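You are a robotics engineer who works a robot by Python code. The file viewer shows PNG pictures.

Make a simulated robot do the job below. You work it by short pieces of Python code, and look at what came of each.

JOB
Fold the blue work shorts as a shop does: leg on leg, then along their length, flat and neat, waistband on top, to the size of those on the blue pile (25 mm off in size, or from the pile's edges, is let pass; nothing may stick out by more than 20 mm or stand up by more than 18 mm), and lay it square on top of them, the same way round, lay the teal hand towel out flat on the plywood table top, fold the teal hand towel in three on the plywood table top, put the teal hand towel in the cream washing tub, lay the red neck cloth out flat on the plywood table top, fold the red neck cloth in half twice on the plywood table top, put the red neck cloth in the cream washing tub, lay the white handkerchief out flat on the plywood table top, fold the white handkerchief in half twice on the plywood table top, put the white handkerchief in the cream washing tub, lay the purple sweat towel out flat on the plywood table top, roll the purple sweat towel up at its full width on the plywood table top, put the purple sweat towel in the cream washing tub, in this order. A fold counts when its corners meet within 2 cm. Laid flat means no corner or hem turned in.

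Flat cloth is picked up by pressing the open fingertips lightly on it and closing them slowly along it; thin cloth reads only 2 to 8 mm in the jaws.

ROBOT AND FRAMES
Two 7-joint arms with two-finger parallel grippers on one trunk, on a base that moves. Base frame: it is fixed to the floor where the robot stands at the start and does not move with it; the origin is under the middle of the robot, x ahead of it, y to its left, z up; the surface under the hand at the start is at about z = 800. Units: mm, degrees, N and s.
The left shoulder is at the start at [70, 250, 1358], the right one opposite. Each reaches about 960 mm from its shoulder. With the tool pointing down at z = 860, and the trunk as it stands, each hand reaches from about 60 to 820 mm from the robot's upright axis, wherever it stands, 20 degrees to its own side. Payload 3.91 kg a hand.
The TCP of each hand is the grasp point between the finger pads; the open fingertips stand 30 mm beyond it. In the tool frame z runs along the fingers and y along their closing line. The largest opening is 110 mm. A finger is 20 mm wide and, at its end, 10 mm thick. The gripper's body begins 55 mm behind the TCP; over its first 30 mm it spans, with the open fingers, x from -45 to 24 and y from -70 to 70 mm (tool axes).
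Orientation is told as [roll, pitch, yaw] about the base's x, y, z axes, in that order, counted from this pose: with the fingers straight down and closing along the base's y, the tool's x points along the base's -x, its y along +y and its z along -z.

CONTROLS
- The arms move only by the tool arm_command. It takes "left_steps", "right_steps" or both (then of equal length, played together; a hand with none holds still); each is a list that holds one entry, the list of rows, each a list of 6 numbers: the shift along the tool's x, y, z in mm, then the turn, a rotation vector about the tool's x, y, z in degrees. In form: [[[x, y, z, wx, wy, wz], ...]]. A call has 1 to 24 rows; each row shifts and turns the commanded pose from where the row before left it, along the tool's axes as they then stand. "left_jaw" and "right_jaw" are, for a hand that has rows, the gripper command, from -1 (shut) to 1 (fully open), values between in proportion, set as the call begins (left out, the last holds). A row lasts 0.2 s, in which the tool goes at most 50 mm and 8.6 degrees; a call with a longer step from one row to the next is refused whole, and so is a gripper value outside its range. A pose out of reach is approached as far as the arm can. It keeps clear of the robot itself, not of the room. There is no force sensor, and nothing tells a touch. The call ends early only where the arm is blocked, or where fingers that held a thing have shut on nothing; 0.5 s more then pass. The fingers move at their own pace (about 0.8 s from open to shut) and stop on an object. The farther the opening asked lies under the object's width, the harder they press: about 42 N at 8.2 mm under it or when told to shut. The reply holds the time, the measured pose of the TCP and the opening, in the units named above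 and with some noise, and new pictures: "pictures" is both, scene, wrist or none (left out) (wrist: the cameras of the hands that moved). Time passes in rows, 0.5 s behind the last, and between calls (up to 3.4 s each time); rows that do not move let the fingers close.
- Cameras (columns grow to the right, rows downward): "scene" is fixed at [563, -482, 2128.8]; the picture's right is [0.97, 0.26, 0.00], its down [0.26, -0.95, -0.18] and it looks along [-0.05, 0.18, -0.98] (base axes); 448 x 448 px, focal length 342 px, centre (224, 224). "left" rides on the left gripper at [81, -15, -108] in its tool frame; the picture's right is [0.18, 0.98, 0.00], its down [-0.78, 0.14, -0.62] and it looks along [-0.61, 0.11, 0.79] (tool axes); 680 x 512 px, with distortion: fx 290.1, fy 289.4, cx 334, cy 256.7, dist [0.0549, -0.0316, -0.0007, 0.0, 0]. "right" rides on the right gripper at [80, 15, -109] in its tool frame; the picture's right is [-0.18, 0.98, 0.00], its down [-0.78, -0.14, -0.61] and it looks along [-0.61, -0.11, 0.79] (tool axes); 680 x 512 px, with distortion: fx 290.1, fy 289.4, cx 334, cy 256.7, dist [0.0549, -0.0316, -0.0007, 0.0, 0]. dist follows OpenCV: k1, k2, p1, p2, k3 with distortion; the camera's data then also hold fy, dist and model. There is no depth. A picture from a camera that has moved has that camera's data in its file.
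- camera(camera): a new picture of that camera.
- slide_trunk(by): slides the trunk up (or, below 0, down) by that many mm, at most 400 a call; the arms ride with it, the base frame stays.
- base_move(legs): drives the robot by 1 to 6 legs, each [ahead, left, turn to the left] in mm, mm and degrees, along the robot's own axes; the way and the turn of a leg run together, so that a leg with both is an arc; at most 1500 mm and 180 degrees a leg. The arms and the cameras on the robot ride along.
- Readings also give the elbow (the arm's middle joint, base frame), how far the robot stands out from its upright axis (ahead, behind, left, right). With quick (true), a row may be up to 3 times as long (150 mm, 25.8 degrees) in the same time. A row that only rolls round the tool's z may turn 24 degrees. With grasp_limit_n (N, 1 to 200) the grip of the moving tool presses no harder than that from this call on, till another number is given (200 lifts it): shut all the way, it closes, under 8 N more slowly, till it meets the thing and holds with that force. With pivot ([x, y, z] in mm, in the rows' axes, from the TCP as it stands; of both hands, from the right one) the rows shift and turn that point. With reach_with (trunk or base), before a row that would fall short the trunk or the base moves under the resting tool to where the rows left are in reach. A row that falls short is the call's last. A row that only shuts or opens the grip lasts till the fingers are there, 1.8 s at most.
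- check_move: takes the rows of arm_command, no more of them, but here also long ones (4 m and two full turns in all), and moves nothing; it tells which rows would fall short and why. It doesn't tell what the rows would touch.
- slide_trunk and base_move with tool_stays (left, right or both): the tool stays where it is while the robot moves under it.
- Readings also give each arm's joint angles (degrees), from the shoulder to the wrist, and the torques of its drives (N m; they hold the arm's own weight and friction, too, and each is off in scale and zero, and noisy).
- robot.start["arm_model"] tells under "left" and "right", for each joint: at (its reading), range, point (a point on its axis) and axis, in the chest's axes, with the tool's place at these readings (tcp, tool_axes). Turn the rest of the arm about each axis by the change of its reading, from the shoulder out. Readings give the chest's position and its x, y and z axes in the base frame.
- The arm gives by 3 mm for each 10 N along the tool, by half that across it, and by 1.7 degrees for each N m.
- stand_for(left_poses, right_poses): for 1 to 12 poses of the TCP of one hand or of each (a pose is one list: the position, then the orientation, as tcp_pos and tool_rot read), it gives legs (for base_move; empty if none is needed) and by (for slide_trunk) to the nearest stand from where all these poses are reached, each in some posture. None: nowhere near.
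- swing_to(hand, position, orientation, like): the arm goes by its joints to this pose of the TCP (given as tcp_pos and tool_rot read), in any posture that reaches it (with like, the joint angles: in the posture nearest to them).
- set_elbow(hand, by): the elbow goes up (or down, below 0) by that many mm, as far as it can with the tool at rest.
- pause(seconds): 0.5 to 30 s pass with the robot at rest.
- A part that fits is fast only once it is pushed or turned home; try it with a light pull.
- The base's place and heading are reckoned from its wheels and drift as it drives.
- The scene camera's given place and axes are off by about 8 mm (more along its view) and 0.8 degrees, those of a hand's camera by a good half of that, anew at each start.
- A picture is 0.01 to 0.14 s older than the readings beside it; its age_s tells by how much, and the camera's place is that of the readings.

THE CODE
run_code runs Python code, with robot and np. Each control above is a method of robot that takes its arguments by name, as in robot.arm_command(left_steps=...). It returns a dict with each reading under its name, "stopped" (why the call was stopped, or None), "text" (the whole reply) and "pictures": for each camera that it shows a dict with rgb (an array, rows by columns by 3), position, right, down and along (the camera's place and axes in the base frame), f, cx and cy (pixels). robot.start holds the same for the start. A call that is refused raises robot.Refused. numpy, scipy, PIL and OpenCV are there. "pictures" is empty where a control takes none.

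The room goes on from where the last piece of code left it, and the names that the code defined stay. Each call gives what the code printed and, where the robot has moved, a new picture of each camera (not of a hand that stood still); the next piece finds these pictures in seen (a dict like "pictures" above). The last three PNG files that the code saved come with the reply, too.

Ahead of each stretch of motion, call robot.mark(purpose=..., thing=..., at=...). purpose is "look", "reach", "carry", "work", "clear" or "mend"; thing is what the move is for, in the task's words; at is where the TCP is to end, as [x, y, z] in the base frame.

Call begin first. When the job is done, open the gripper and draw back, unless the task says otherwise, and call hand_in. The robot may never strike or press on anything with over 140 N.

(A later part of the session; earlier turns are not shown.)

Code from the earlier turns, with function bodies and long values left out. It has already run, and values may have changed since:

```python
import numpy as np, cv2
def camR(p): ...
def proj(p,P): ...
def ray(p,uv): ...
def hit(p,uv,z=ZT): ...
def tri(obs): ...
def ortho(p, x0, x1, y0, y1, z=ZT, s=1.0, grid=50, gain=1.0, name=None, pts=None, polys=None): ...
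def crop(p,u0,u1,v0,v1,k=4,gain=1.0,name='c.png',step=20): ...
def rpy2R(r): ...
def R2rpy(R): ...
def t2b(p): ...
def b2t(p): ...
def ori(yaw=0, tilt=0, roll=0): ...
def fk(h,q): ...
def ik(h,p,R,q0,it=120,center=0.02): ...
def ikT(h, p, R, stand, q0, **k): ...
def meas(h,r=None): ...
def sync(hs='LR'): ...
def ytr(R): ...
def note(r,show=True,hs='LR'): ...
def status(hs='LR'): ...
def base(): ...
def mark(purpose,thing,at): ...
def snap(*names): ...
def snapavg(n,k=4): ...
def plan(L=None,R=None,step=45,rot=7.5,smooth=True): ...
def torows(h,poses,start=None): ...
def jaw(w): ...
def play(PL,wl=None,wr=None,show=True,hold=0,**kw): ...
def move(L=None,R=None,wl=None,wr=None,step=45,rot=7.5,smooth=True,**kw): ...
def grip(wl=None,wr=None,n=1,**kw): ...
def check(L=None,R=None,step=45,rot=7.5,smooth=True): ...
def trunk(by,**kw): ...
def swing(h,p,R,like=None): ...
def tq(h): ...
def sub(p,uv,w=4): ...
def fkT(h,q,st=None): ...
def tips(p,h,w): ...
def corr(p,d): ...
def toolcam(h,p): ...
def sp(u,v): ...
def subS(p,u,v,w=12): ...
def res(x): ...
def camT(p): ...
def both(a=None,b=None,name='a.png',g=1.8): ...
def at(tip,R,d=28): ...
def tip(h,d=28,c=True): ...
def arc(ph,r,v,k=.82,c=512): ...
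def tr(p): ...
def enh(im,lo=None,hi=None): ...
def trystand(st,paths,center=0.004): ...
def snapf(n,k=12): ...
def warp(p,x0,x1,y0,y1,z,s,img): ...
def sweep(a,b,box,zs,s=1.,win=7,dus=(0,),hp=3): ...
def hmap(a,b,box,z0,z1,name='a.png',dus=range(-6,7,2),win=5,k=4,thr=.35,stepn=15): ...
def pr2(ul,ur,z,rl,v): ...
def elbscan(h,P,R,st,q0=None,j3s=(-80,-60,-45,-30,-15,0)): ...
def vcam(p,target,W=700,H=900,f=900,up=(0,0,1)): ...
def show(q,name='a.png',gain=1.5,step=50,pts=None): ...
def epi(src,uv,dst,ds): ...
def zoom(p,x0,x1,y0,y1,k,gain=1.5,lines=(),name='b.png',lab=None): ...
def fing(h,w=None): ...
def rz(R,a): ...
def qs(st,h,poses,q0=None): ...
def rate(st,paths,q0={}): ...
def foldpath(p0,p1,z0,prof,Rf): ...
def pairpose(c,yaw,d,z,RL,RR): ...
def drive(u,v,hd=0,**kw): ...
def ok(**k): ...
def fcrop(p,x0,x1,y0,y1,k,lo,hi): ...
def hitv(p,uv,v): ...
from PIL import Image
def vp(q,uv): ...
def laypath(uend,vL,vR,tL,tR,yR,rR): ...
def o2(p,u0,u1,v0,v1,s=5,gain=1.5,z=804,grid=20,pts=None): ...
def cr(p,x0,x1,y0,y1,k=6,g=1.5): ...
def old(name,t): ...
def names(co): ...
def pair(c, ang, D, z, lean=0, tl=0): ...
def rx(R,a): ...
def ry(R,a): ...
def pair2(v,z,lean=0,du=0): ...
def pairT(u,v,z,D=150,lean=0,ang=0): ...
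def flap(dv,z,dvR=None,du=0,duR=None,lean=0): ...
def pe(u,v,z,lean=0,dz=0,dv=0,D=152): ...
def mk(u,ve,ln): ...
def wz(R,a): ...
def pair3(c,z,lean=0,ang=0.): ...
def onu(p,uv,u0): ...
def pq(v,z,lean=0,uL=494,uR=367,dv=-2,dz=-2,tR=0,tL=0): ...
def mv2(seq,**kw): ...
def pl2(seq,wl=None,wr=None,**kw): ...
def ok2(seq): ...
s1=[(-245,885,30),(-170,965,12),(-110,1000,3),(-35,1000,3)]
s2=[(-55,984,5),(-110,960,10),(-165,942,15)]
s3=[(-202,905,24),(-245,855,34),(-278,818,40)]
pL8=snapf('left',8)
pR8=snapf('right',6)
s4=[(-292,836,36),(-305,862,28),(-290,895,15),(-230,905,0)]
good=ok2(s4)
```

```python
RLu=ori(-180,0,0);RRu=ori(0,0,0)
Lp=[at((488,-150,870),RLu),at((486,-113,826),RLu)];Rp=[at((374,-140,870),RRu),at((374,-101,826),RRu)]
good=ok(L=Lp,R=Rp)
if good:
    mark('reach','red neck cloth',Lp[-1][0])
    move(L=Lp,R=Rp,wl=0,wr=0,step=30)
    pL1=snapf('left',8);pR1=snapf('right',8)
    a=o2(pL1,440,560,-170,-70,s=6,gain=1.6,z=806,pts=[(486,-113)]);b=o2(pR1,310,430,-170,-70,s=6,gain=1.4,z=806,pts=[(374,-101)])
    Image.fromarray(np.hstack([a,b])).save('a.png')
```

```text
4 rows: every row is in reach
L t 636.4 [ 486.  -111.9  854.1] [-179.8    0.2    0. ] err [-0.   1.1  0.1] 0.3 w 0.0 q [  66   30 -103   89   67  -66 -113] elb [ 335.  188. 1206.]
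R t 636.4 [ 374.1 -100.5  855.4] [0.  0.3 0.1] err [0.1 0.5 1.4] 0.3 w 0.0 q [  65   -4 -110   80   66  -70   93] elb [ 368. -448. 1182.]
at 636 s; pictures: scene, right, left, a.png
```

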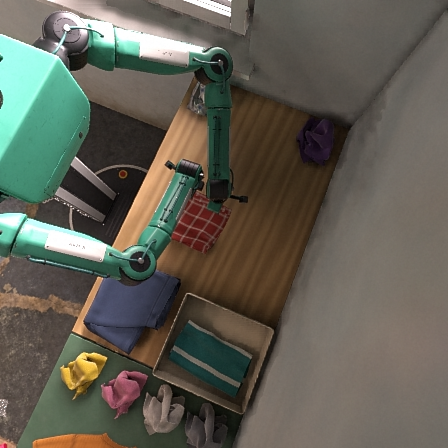

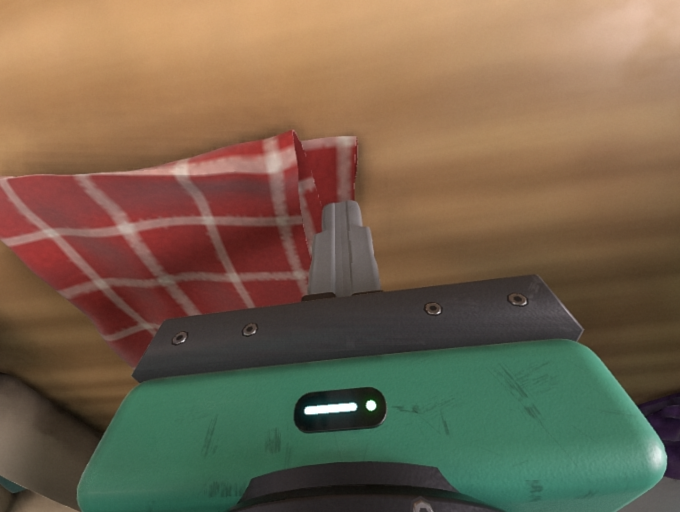

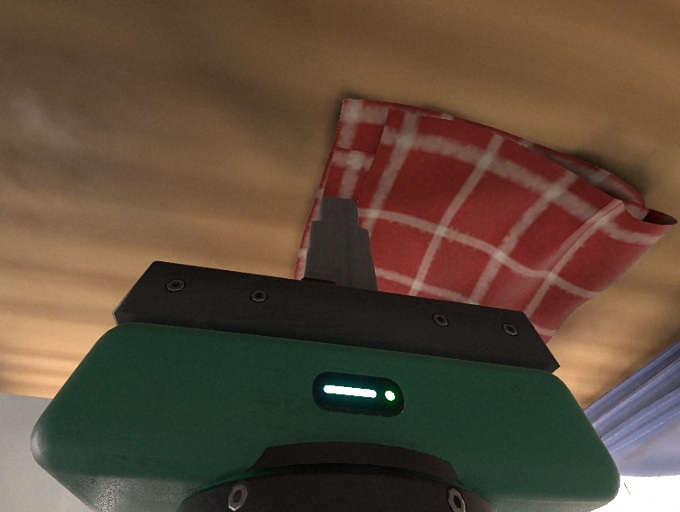

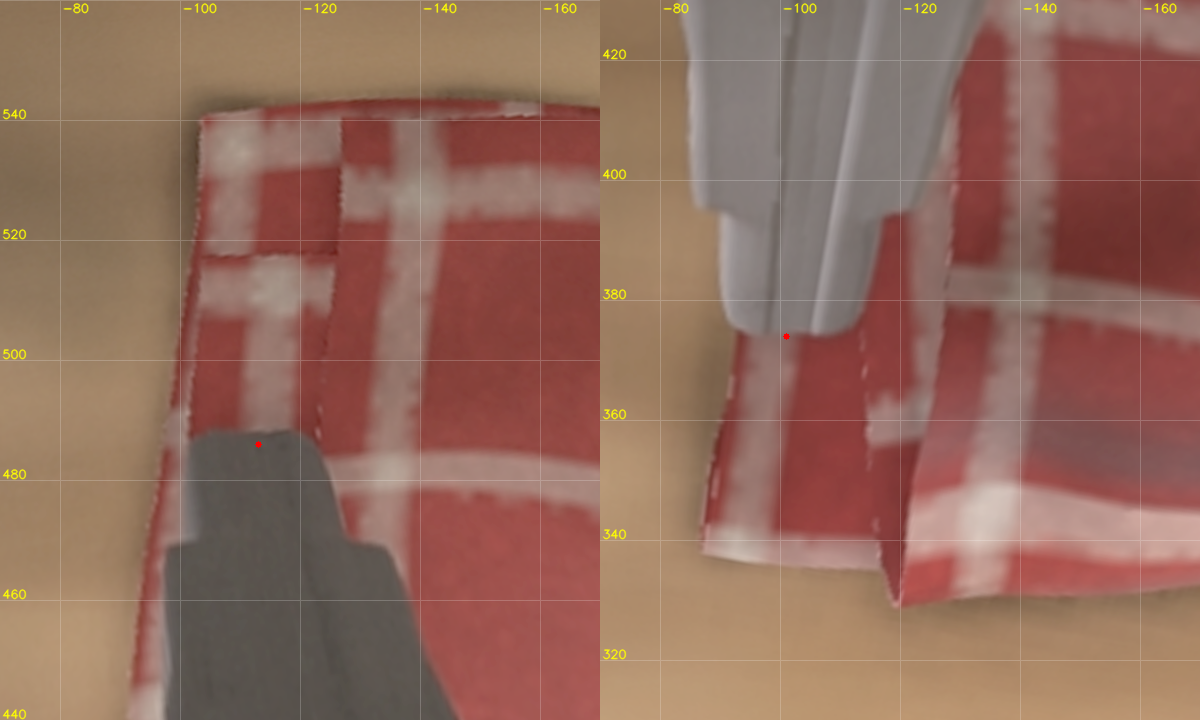

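```python
mark('work','red neck cloth',at((500,-111,806.5),RLu)[0])
Lr=[(486,-111,815),(486,-111,809),(486,-111,806.5),(486,-111,806.5),(490,-111,806.5),(495,-111,806.5),(500,-111,806.5)]
Rr=[(372,-97,813),(372,-97,805),(372,-97,802),(372,-97,802),(372,-97,802),(372,-97,802),(372,-97,802)]
play({'L':[at(p,RLu) for p in Lr],'R':[at(p,RRu) for p in Rr]})
pL2=snapf('left',8);pR2=snapf('right',8)
a=o2(pL2,440,570,-170,-70,s=6,gain=1.6,z=806);b=o2(pR2,310,440,-170,-70,s=6,gain=1.4,z=806)
Image.fromarray(np.hstack([a,b])).save('a.png')
```

```text
L t 638.3 [ 499.1 -110.7  835.5] [-179.8    0.3    0.1] err [-0.9  0.3  1. ] 0.4 w 0.0 q [  64   28 -103   84   68  -64 -116] elb [ 337.  177. 1196.]
R t 638.3 [372.3 -96.8 832.4] [-0.   0.4  0. ] err [0.3 0.2 2.4] 0.4 w 0.0 q [  63   -5 -111   77   66  -68   92] elb [ 361. -437. 1172.]
at 638 s; pictures: scene, right, left, a.png
```

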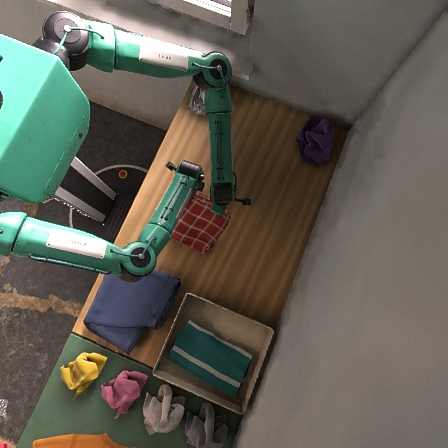

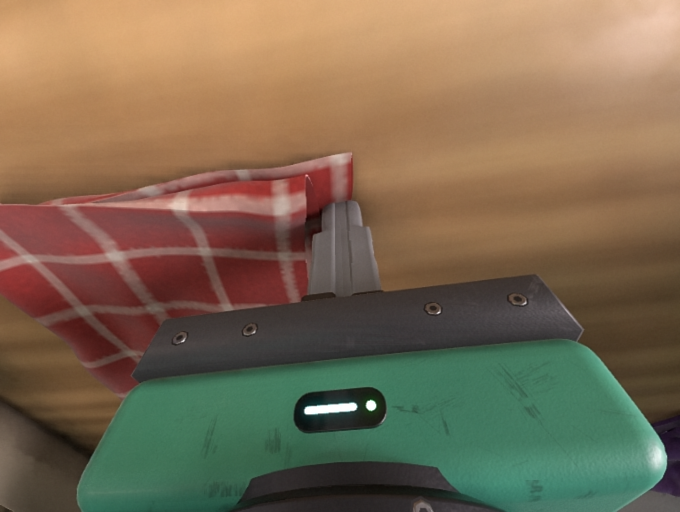

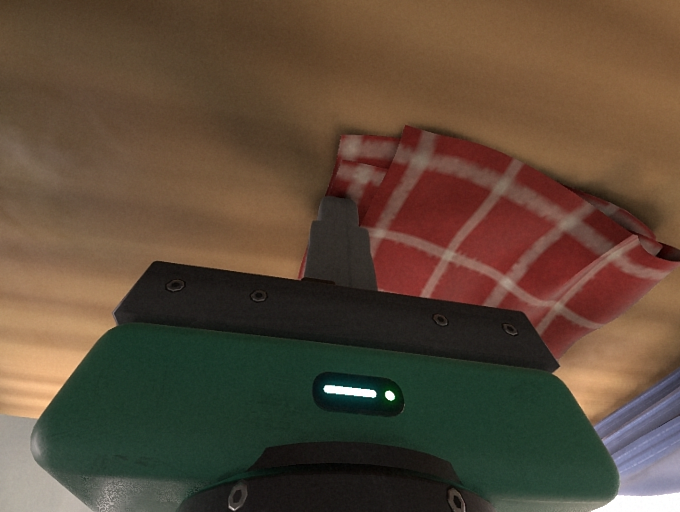

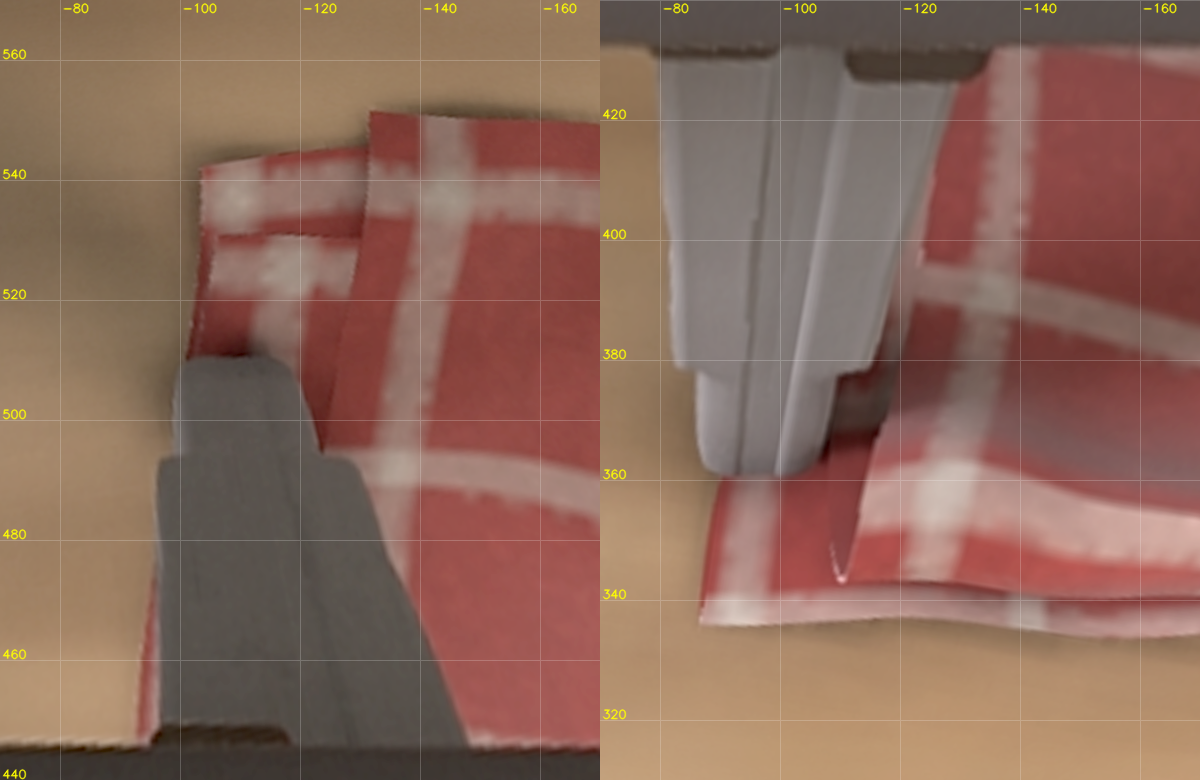

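```python
Lr=[(500,-111,806.5)]*3+[(504,-111.5,806.5),(508,-112,806.5),(512,-112.5,806.5)]
Rr=[(372,-96,808),(368,-90,808),(368,-90,801.8),(368,-90,801.8),(368,-90,801.8),(368,-90,801.8)]
play({'L':[at(p,RLu) for p in Lr],'R':[at(p,RRu) for p in Rr]})
pL2=snapf('left',8);pR2=snapf('right',8)
a=o2(pL2,450,580,-230,-70,s=6,gain=1.6,z=806);b=o2(pR2,310,440,-170,-70,s=6,gain=1.4,z=806)
Image.fromarray(np.hstack([a,b])).save('a.png')
```

```text
L t 640.0 [ 511.8 -111.7  835.3] [-179.8    0.3   -0. ] err [-0.2  0.8  0.8] 0.4 w 0.0 q [  64   27 -102   82   69  -64 -118] elb [ 340.  171. 1196.]
R t 640.0 [367.4 -89.4 832.6] [0.  0.3 0.1] err [-0.6  0.6  2.8] 0.3 w 0.0 q [  63   -6 -111   76   65  -68   93] elb [ 360. -432. 1169.]
at 640 s; pictures: scene, right, left, a.png
```

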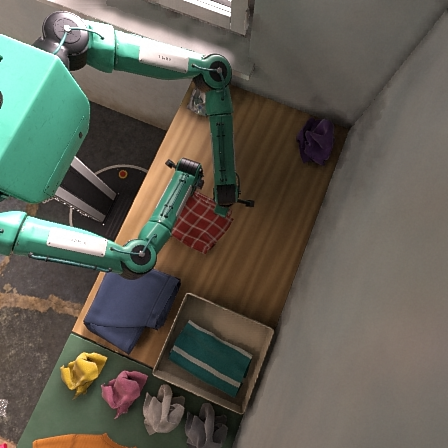

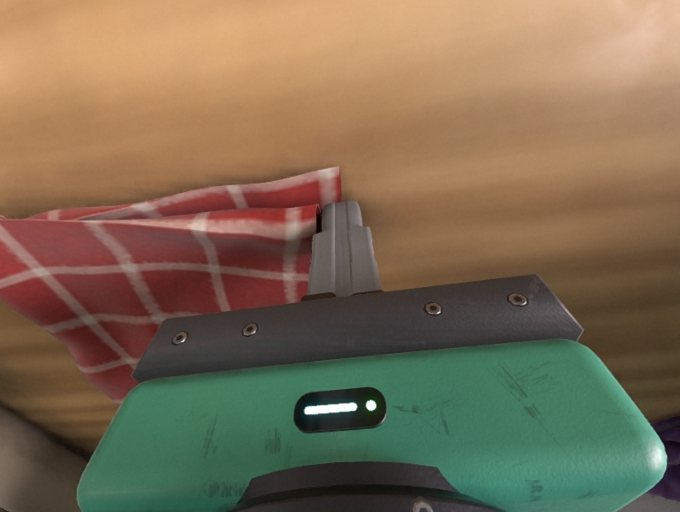

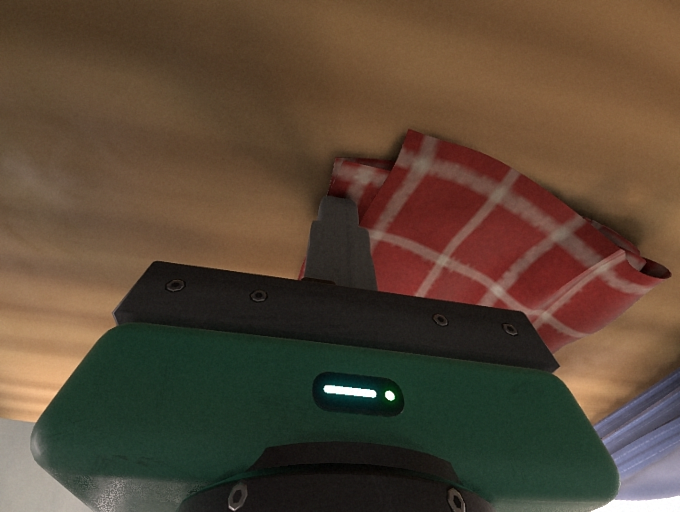

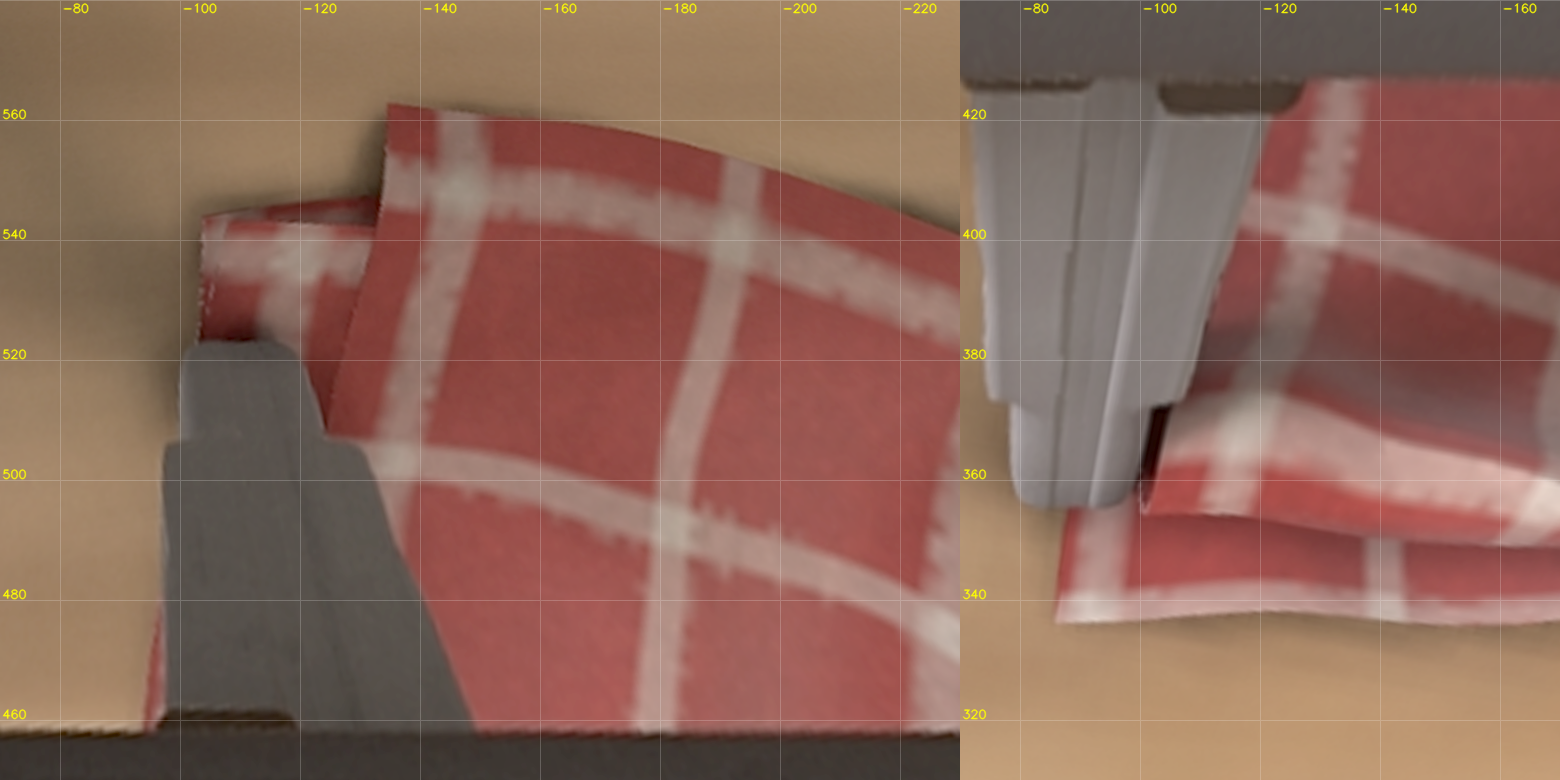

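```python
mark('work','red neck cloth',at((554,-116,805),RLu)[0])
Lr=[(513,-112.5,818),(538,-126,824),(566,-143,818),(567,-143,809),(567,-143,804.6),(567,-143,804.6),(565,-138,804.6),(562,-131,804.6),(559,-124,804.6),(555,-116,804.6)]
Rr=[(368,-88,815),(368,-86,840),(368,-86,850)]+[(368,-86,850)]*7
play({'L':[at(p,RLu) for p in Lr],'R':[at(p,RRu) for p in Rr]})
pL2=snapf('left',8);pR2=snapf('right',8)
a=o2(pL2,470,590,-230,-70,s=6,gain=1.6,z=806);b=o2(pR2,310,430,-170,-70,s=6,gain=1.4,z=806)
Image.fromarray(np.hstack([a,b])).save('a.png')
```

```text
L t 642.4 [ 556.2 -116.8  834.5] [-179.8    0.1    0.2] err [ 1.2 -0.8  1.9] 0.3 w 0.0 q [  65   23 -101   72   72  -64 -124] elb [ 351.  145. 1194.]
R t 642.4 [367.4 -86.4 879.2] [0.  0.4 0.1] err [-0.6 -0.4  1.2] 0.4 w 0.0 q [  67   -6 -109   82   68  -72   95] elb [ 372. -437. 1195.]
at 643 s; pictures: scene, right, left, a.png
```

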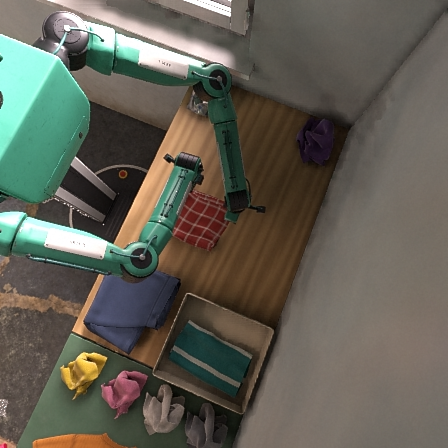

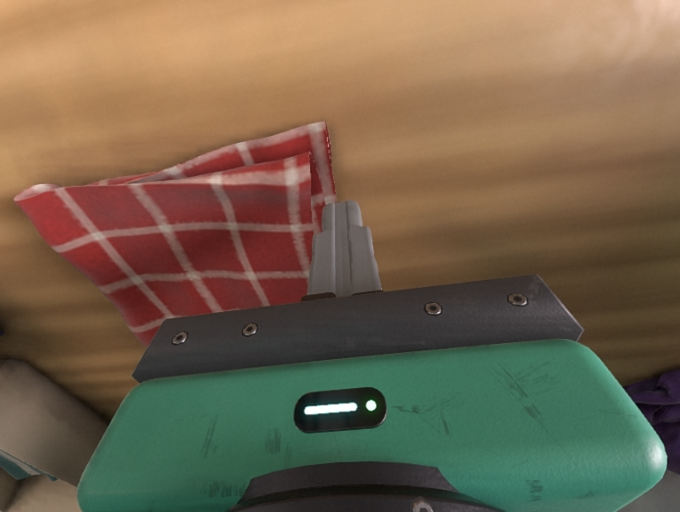

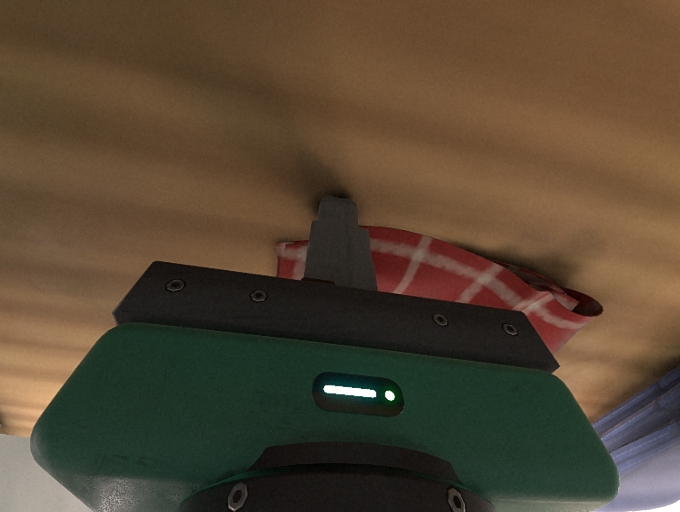

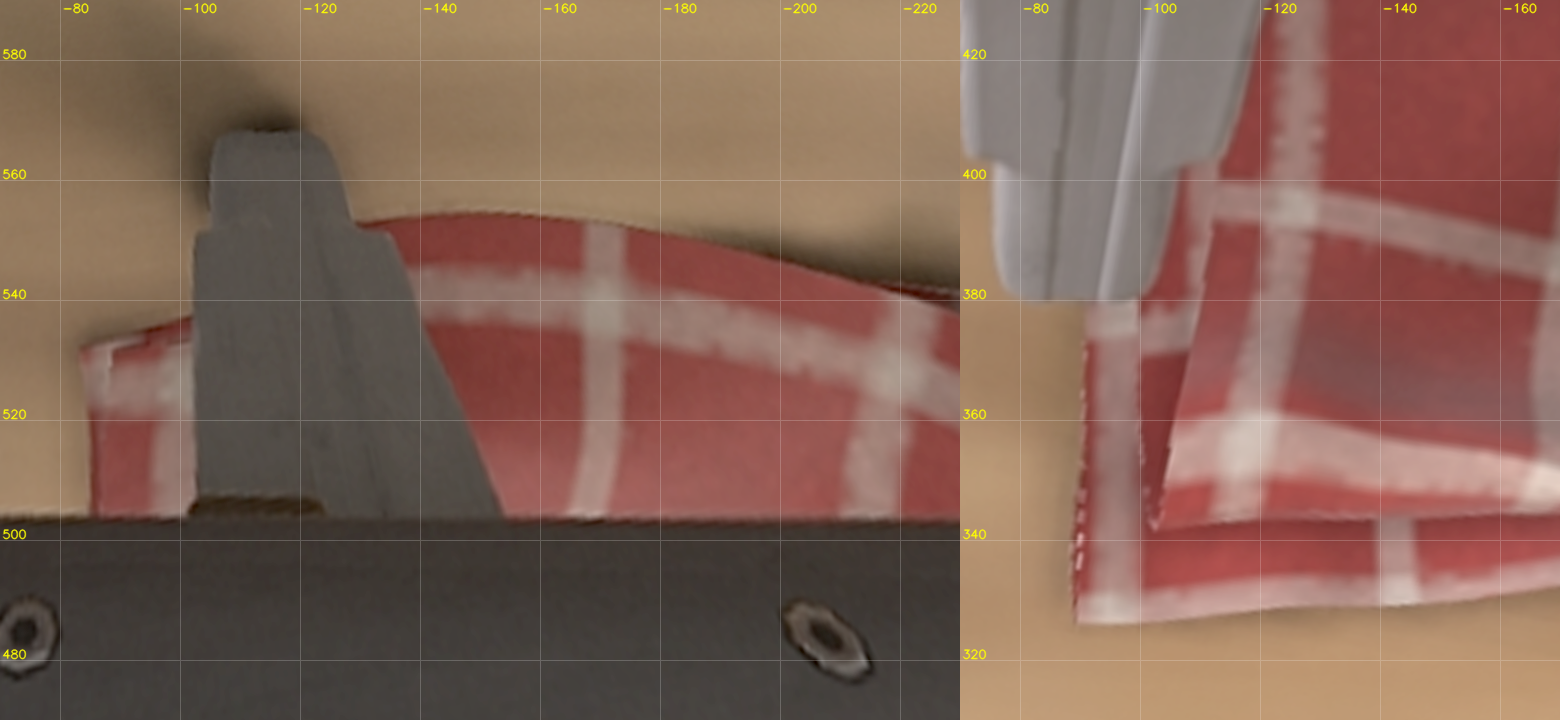

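```python
Rr=[(400,-92,835),(428,-96,818),(428,-96,808),(428,-96,802.6)]+[(428,-96,802.6)]*5
Lr=[(555,-116,804.6)]*5+[(553,-111,804.6),(551,-106,804.6),(548.5,-101,804.6),(546,-96,804.6)]
good=ok(L=[at(p,RLu) for p in Lr],R=[at(p,RRu) for p in Rr])
if good:
    mark('work','red neck cloth',at(Lr[-1],RLu)[0])
    play({'L':[at(p,RLu) for p in Lr],'R':[at(p,RRu) for p in Rr]})
    pL2=snapf('left',8);pR2=snapf('right',8)
    a=o2(pL2,470,590,-230,-50,s=5,gain=1.6,z=806);b=o2(pR2,310,480,-170,-50,s=600/170,gain=1.4,z=806)
    Image.fromarray(np.hstack([a[:599],b[:599]])).save('a.png')
```

```text
3 rows: every row is in reach
L t 644.7 [546.4 -96.2 834.4] [-179.8    0.2    0.2] err [ 0.4 -0.2  1.8] 0.3 w 0.0 q [  65   26 -102   75   72  -63 -124] elb [ 345.  165. 1200.]
R t 644.7 [427.9 -95.9 833.6] [-0.   0.4  0. ] err [-0.1  0.1  3. ] 0.4 w 0.0 q [  64   -6 -109   68   69  -67   83] elb [ 363. -429. 1177.]
at 645 s; pictures: scene, right, left, a.png
```

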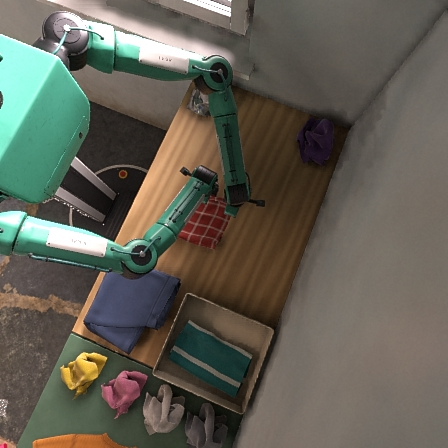

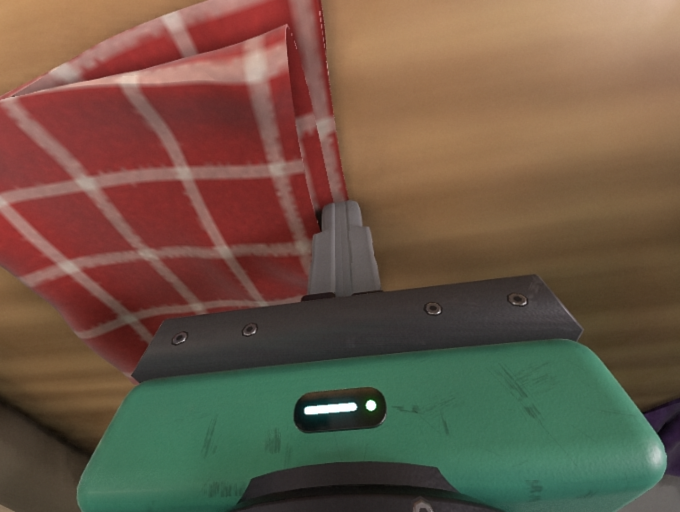

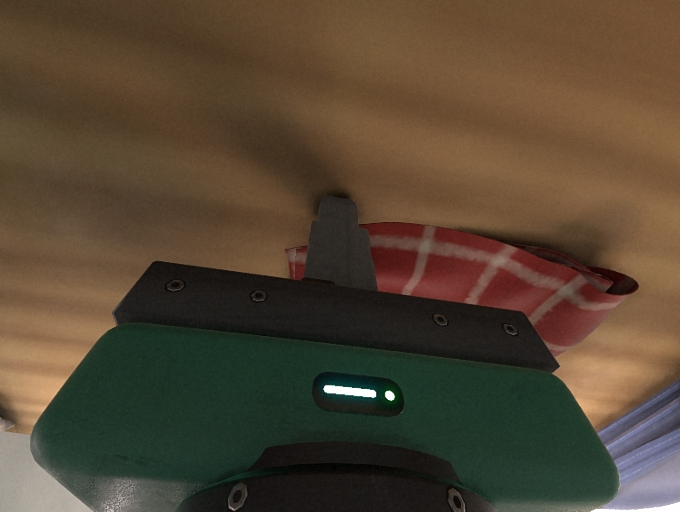

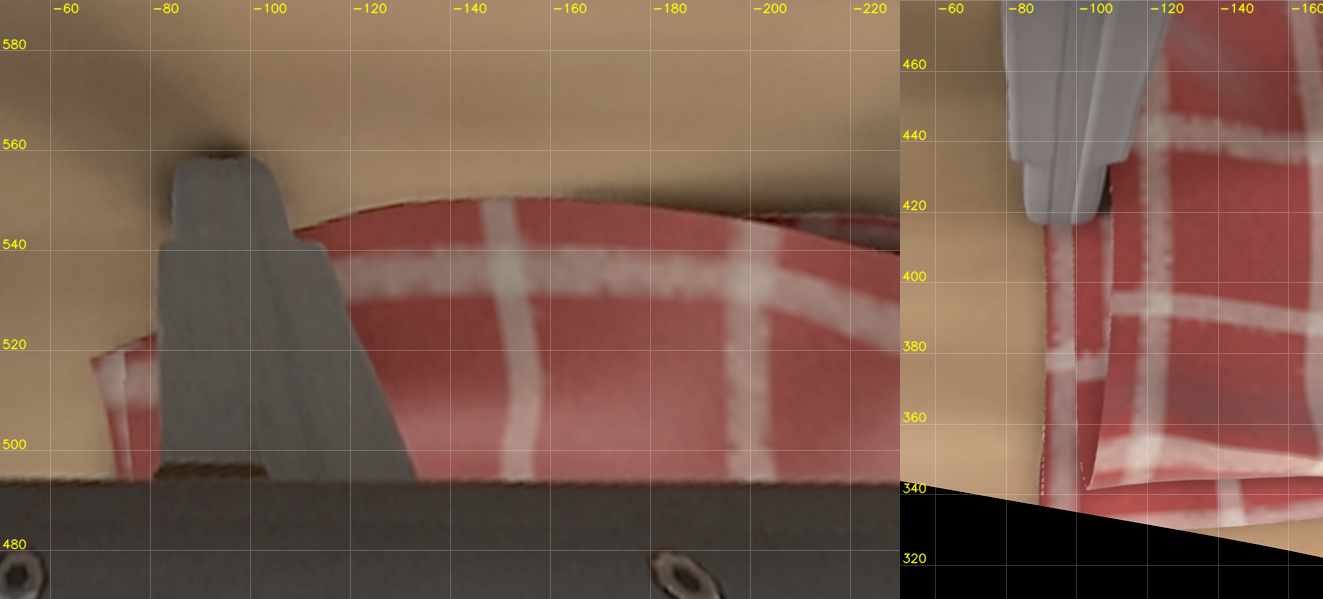

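```python
mark('clear','red neck cloth',at((510,-100,850),RLu)[0])
Lr=[(546,-96,812),(544,-97,832),(530,-100,852)]
play({'L':[at(p,RLu) for p in Lr]})
pL2=snapf('left',10)
a=o2(pL2,460,580,-230,-50,s=7,gain=1.6,z=806)
```

```text
L t 645.9 [530.7 -98.5 880. ] [-179.8    0.2    0. ] err [ 0.7  1.5 -0. ] 0.3 w 0.0 q [  68   30 -101   84   72  -67 -119] elb [ 344.  186. 1222.]
at 646 s; pictures: scene, left, a.png
```

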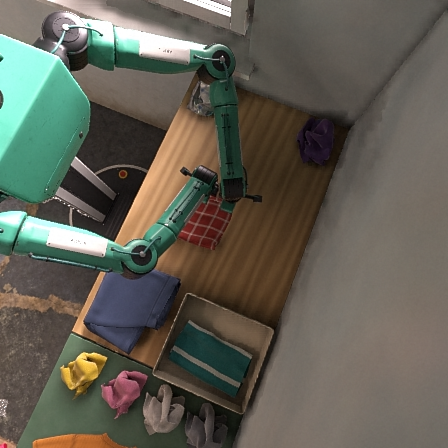

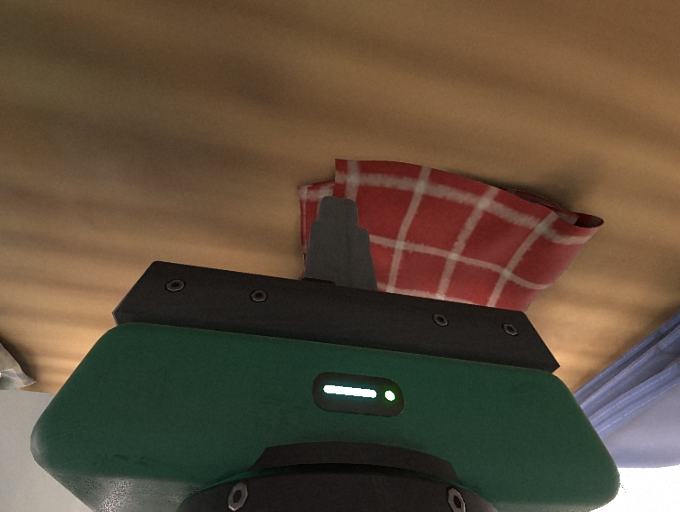

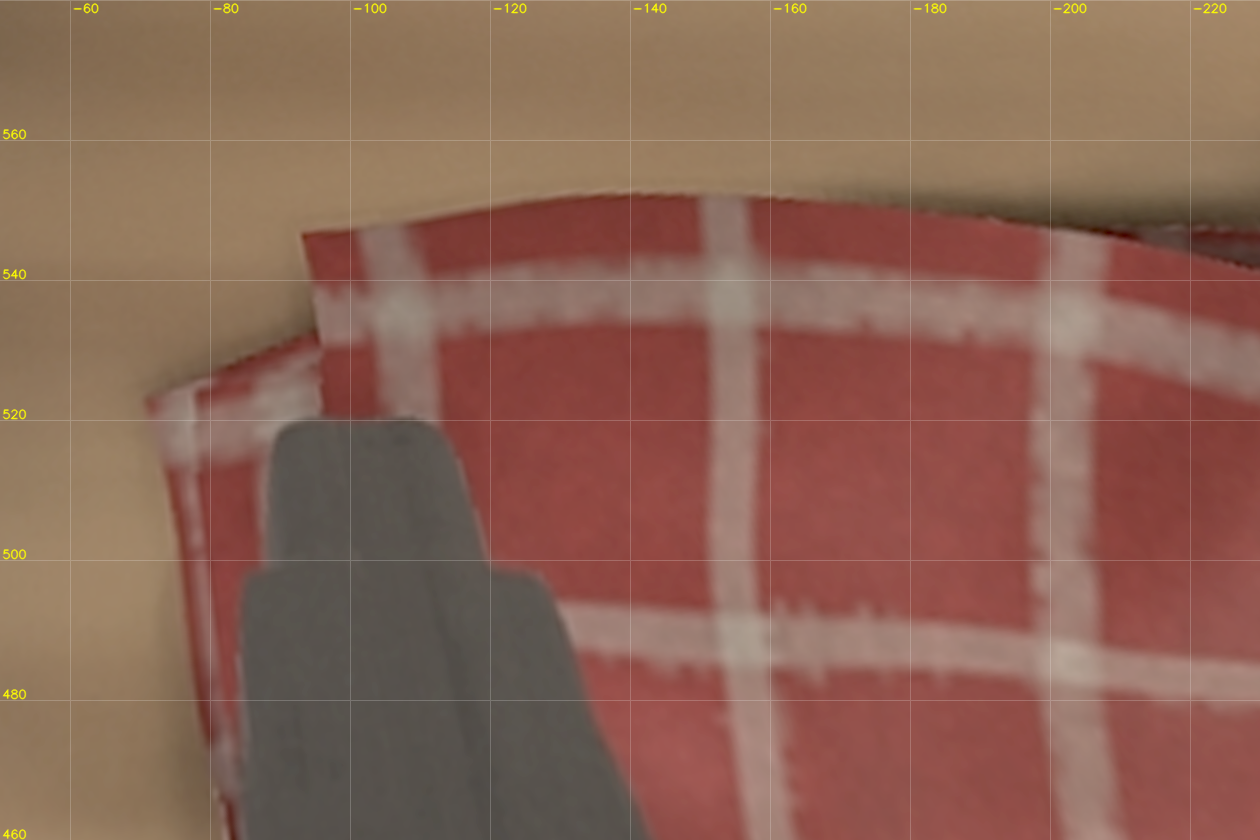

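```python
RR8=ori(0,8,0)
Lr=[(520,-88,832),(511,-83,816),(511,-83,809),(511,-83,804.8)]+[(511,-83,804.8)]*6
Lp=[at(p,RLu) for p in Lr]
Rp=[at((427,-96,812),RRu),at((420,-108,822),ori(0,5,0)),at((415,-121,818),RR8),at((415,-121,810),RR8),at((415,-121,806.4),RR8),at((415,-121,806.4),RR8)]+[at((u,-121,806.4),RR8) for u in (411,406,401,397)]
good=ok(L=Lp,R=Rp)
if good:
    mark('work','red neck cloth',Rp[-1][0])
    play({'L':Lp,'R':Rp})
    pL2=snapf('left',8);pR2=snapf('right',8)
    a=o2(pL2,460,580,-300,-50,s=5,gain=1.6,z=806);b=o2(pR2,310,430,-150,-70,s=5,gain=1.4,z=806)
    Image.fromarray(np.hstack([a,b])).save('a.png')
```

```text
3 rows: every row is in reach
L t 648.3 [511.1 -82.7 835.2] [-179.8    0.2    0.1] err [0.1 0.3 2.4] 0.3 w 0.0 q [  65   30 -103   83   69  -63 -119] elb [ 332.  192. 1203.]
R t 648.3 [ 392.7 -121.1  835.9] [0.1 8.3 0.1] err [-0.4 -0.1  1.8] 0.3 w 0.0 q [  65   -3 -114   82   57  -67   98] elb [ 370. -458. 1183.]
at 648 s; pictures: scene, right, left, a.png
```

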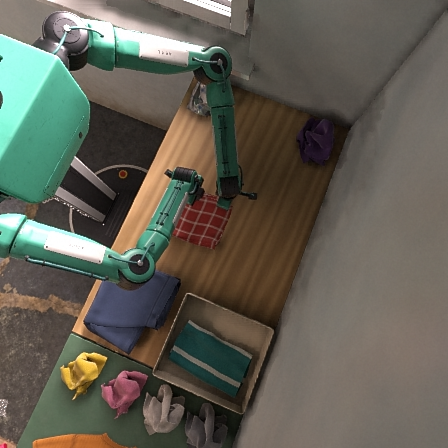

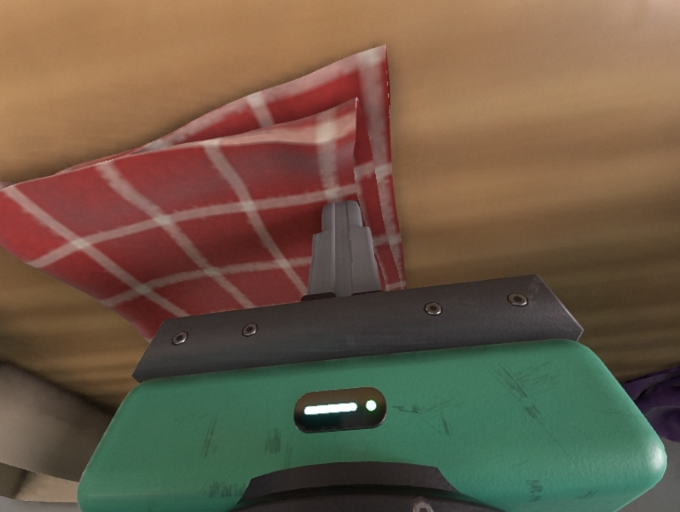

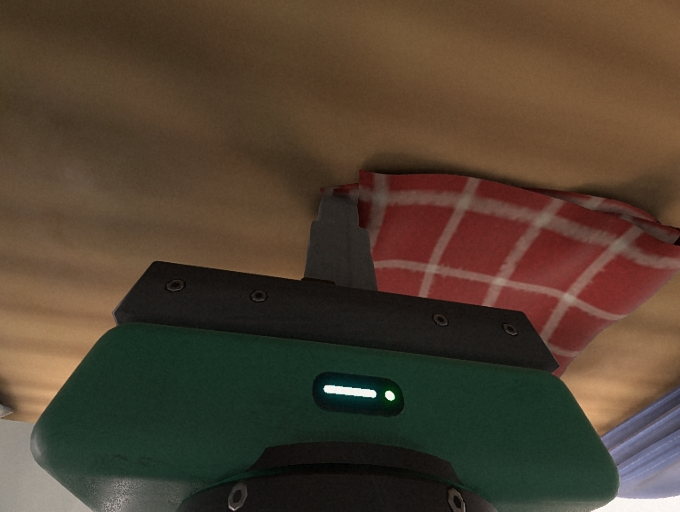

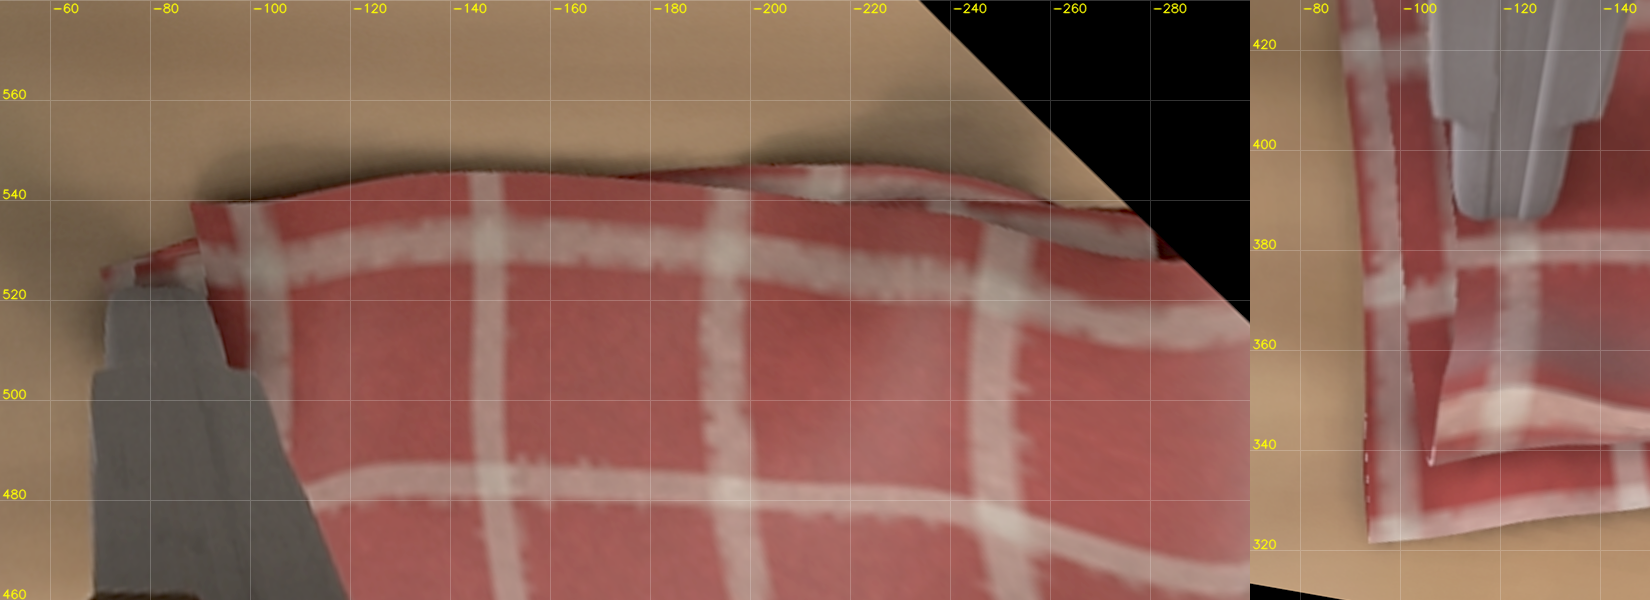

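```python
Rp=[at((u,-121+dv,806.6),RR8) for u,dv in ((394,0.5),(391,1),(388,1.5))]
play({'R':Rp})
pL2=snapf('left',8);pR2=snapf('right',8)
a=o2(pL2,460,580,-300,-50,s=5,gain=1.6,z=806);b=o2(pR2,310,430,-150,-70,s=5,gain=1.4,z=806)
Image.fromarray(np.hstack([a,b])).save('a.png')
Image.fromarray(cr(pL2,290,450,140,260,8,2.0)).save('b.png')
```

```text
R t 649.2 [ 383.9 -119.3  836. ] [0.  8.3 0.1] err [-0.2  0.2  1.7] 0.3 w 0.0 q [  65   -3 -114   83   57  -67   99] elb [ 369. -457. 1181.]
at 649 s; pictures: scene, right, a.png, b.png
```

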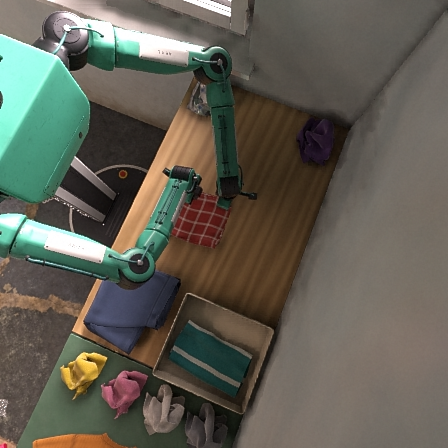

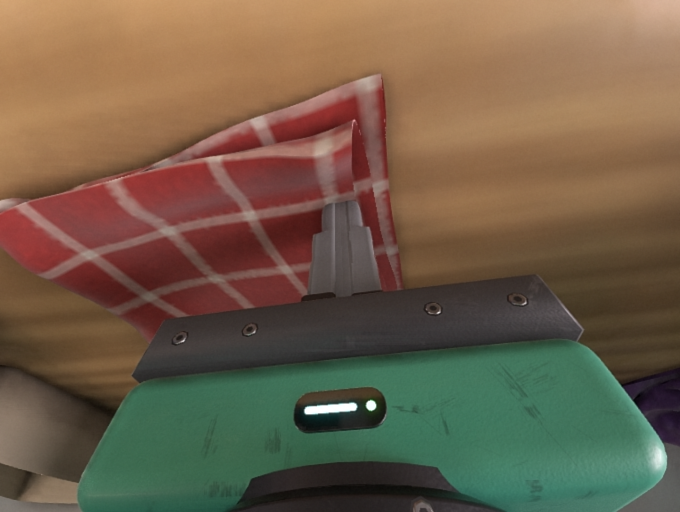

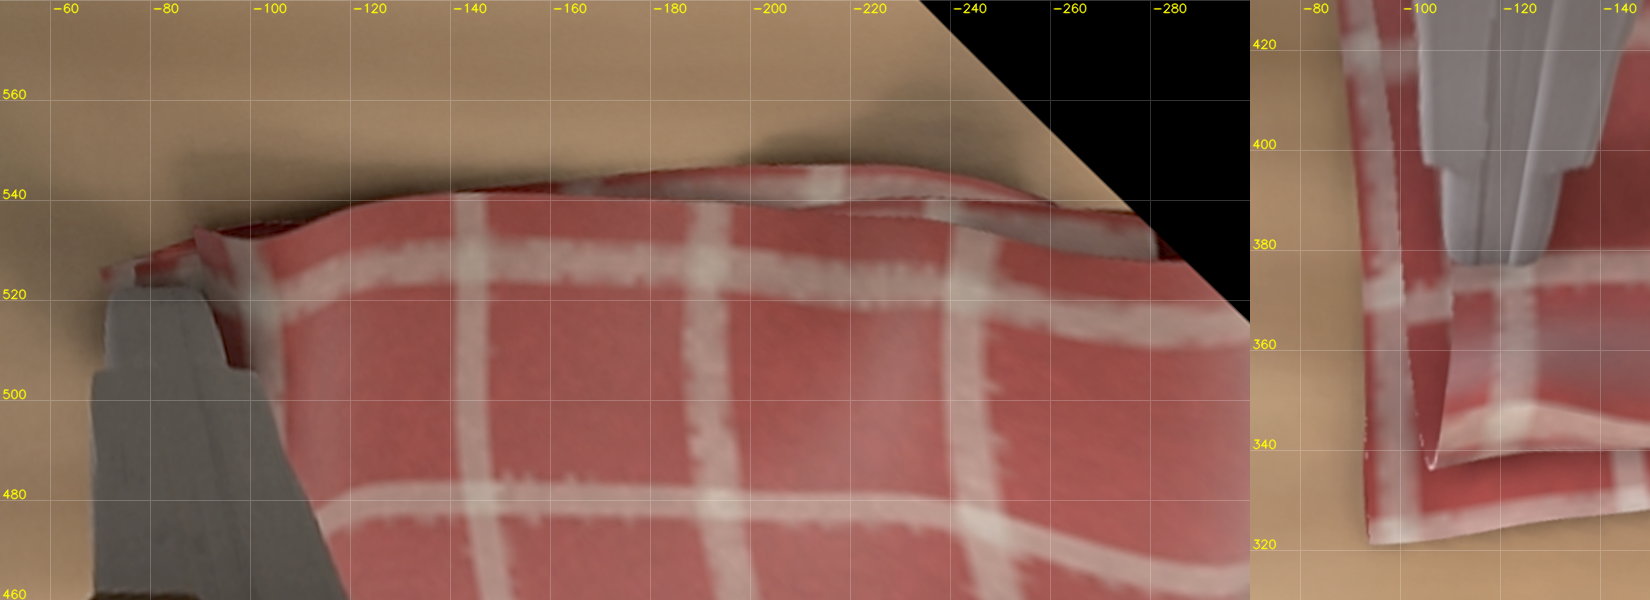

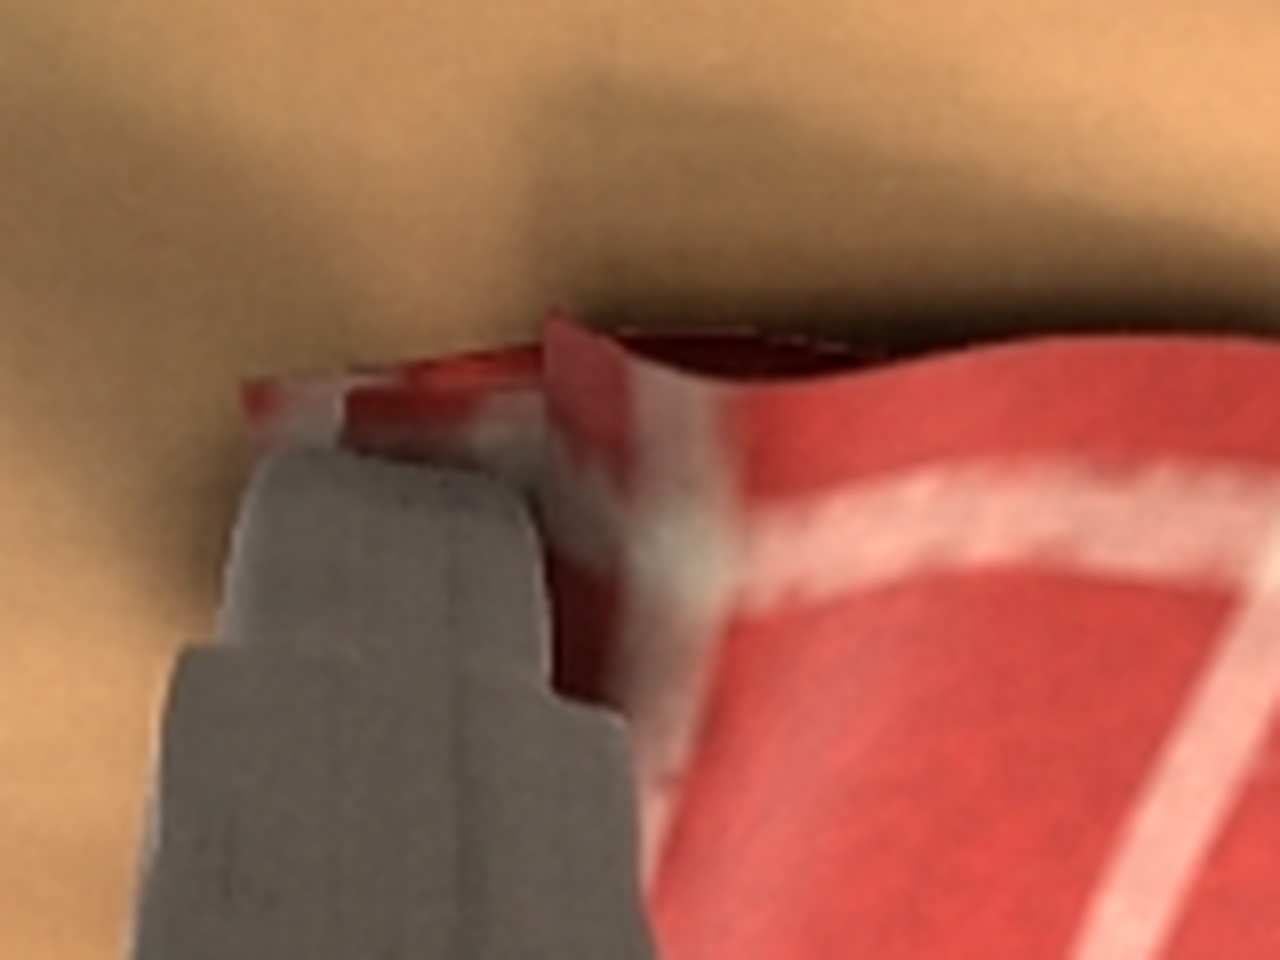

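```python
mark('clear','red neck cloth',at((495,-130,880),RLu)[0])
Lp=[at(p,RLu) for p in [(511,-82,808.5),(511,-74,814),(509,-70,835),(500,-110,872),(494,-160,885)]]
Rp=[at((388,-119.5,806.6),RR8),at((388,-119.5,812),RR8),at((386,-122,835),ori(0,6,0)),at((375,-140,870),ori(0,3,0)),at((367,-165,885),RRu)]
play({'L':Lp,'R':Rp})
note(robot.pause(seconds=1.0),False)
pL2=snapf('left',12);pR2=snapf('right',8)
a=o2(pL2,300,570,-320,-50,s=3,gain=1.6,z=806);b=o2(pR2,300,570,-320,-50,s=3,gain=1.4,z=806)
Image.fromarray(np.hstack([a,b])).save('b.png')
a=o2(pL2,490,570,-160,-50,s=10,gain=1.7,z=806,grid=10)
```

```text
Traceback (most recent call last):
  File "code278", line 4, in <module>
    play({'L':Lp,'R':Rp})
    ~~~~^^^^^^^^^^^^^^^^^
Refused: row 4 steps farther than a row can; nothing moved
at 649 s; pictures: scene
```

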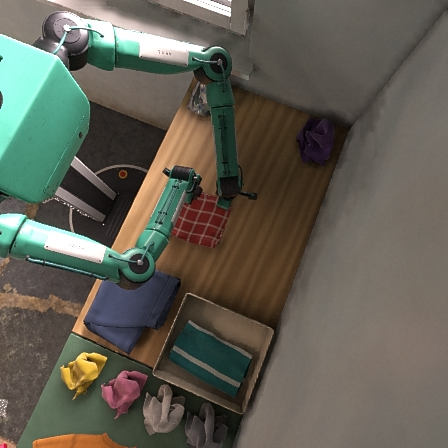

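```python
status()
Lp=[at(p,RLu) for p in [(511,-82,808.5),(511,-74,814),(509,-70,835),(503,-90,865),(497,-125,880),(494,-160,885)]]
Rp=[at((388,-119.5,806.6),RR8),at((388,-119.5,812),RR8),at((386,-122,835),ori(0,6,0)),at((378,-135,865),ori(0,4,0)),at((372,-150,880),ori(0,2,0)),at((367,-165,885),RRu)]
play({'L':Lp,'R':Rp})
note(robot.pause(seconds=1.0),False)
pL2=snapf('left',12);pR2=snapf('right',8)
a=o2(pL2,300,570,-320,-50,s=3,gain=1.6,z=806);b=o2(pR2,300,570,-320,-50,s=3,gain=1.4,z=806)
Image.fromarray(np.hstack([a,b])).save('b.png')
a=o2(pL2,490,570,-160,-50,s=10,gain=1.7,z=806,grid=10)
```

```text
L t 649.2 [511.1 -82.7 835.2] [-179.8    0.2    0.1] err [0.1 0.3 2.4] 0.3 w 0.0 q [  65   30 -103   83   69  -63 -119] elb [ 332.  192. 1203.]
R t 649.2 [ 383.9 -119.3  836. ] [0.  8.3 0.1] err [-0.2  0.2  1.7] 0.3 w 0.0 q [  65   -3 -114   83   57  -67   99] elb [ 369. -457. 1181.]
L t 651.7 [ 495.1 -160.3  913.2] [-179.8    0.2    0. ] err [ 1.1 -0.3  0.2] 0.3 w 0.0 q [  70   26 -101   92   71  -71 -109] elb [ 359.  162. 1230.]
R t 651.7 [ 366.5 -165.9  913.6] [0.1 0.2 0.2] err [-0.5 -0.9  0.6] 0.3 w 0.0 q [  71    6 -109   97   67  -73   97] elb [ 387. -518. 1221.]
at 653 s; pictures: scene, right, left, b.png, a.png
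```

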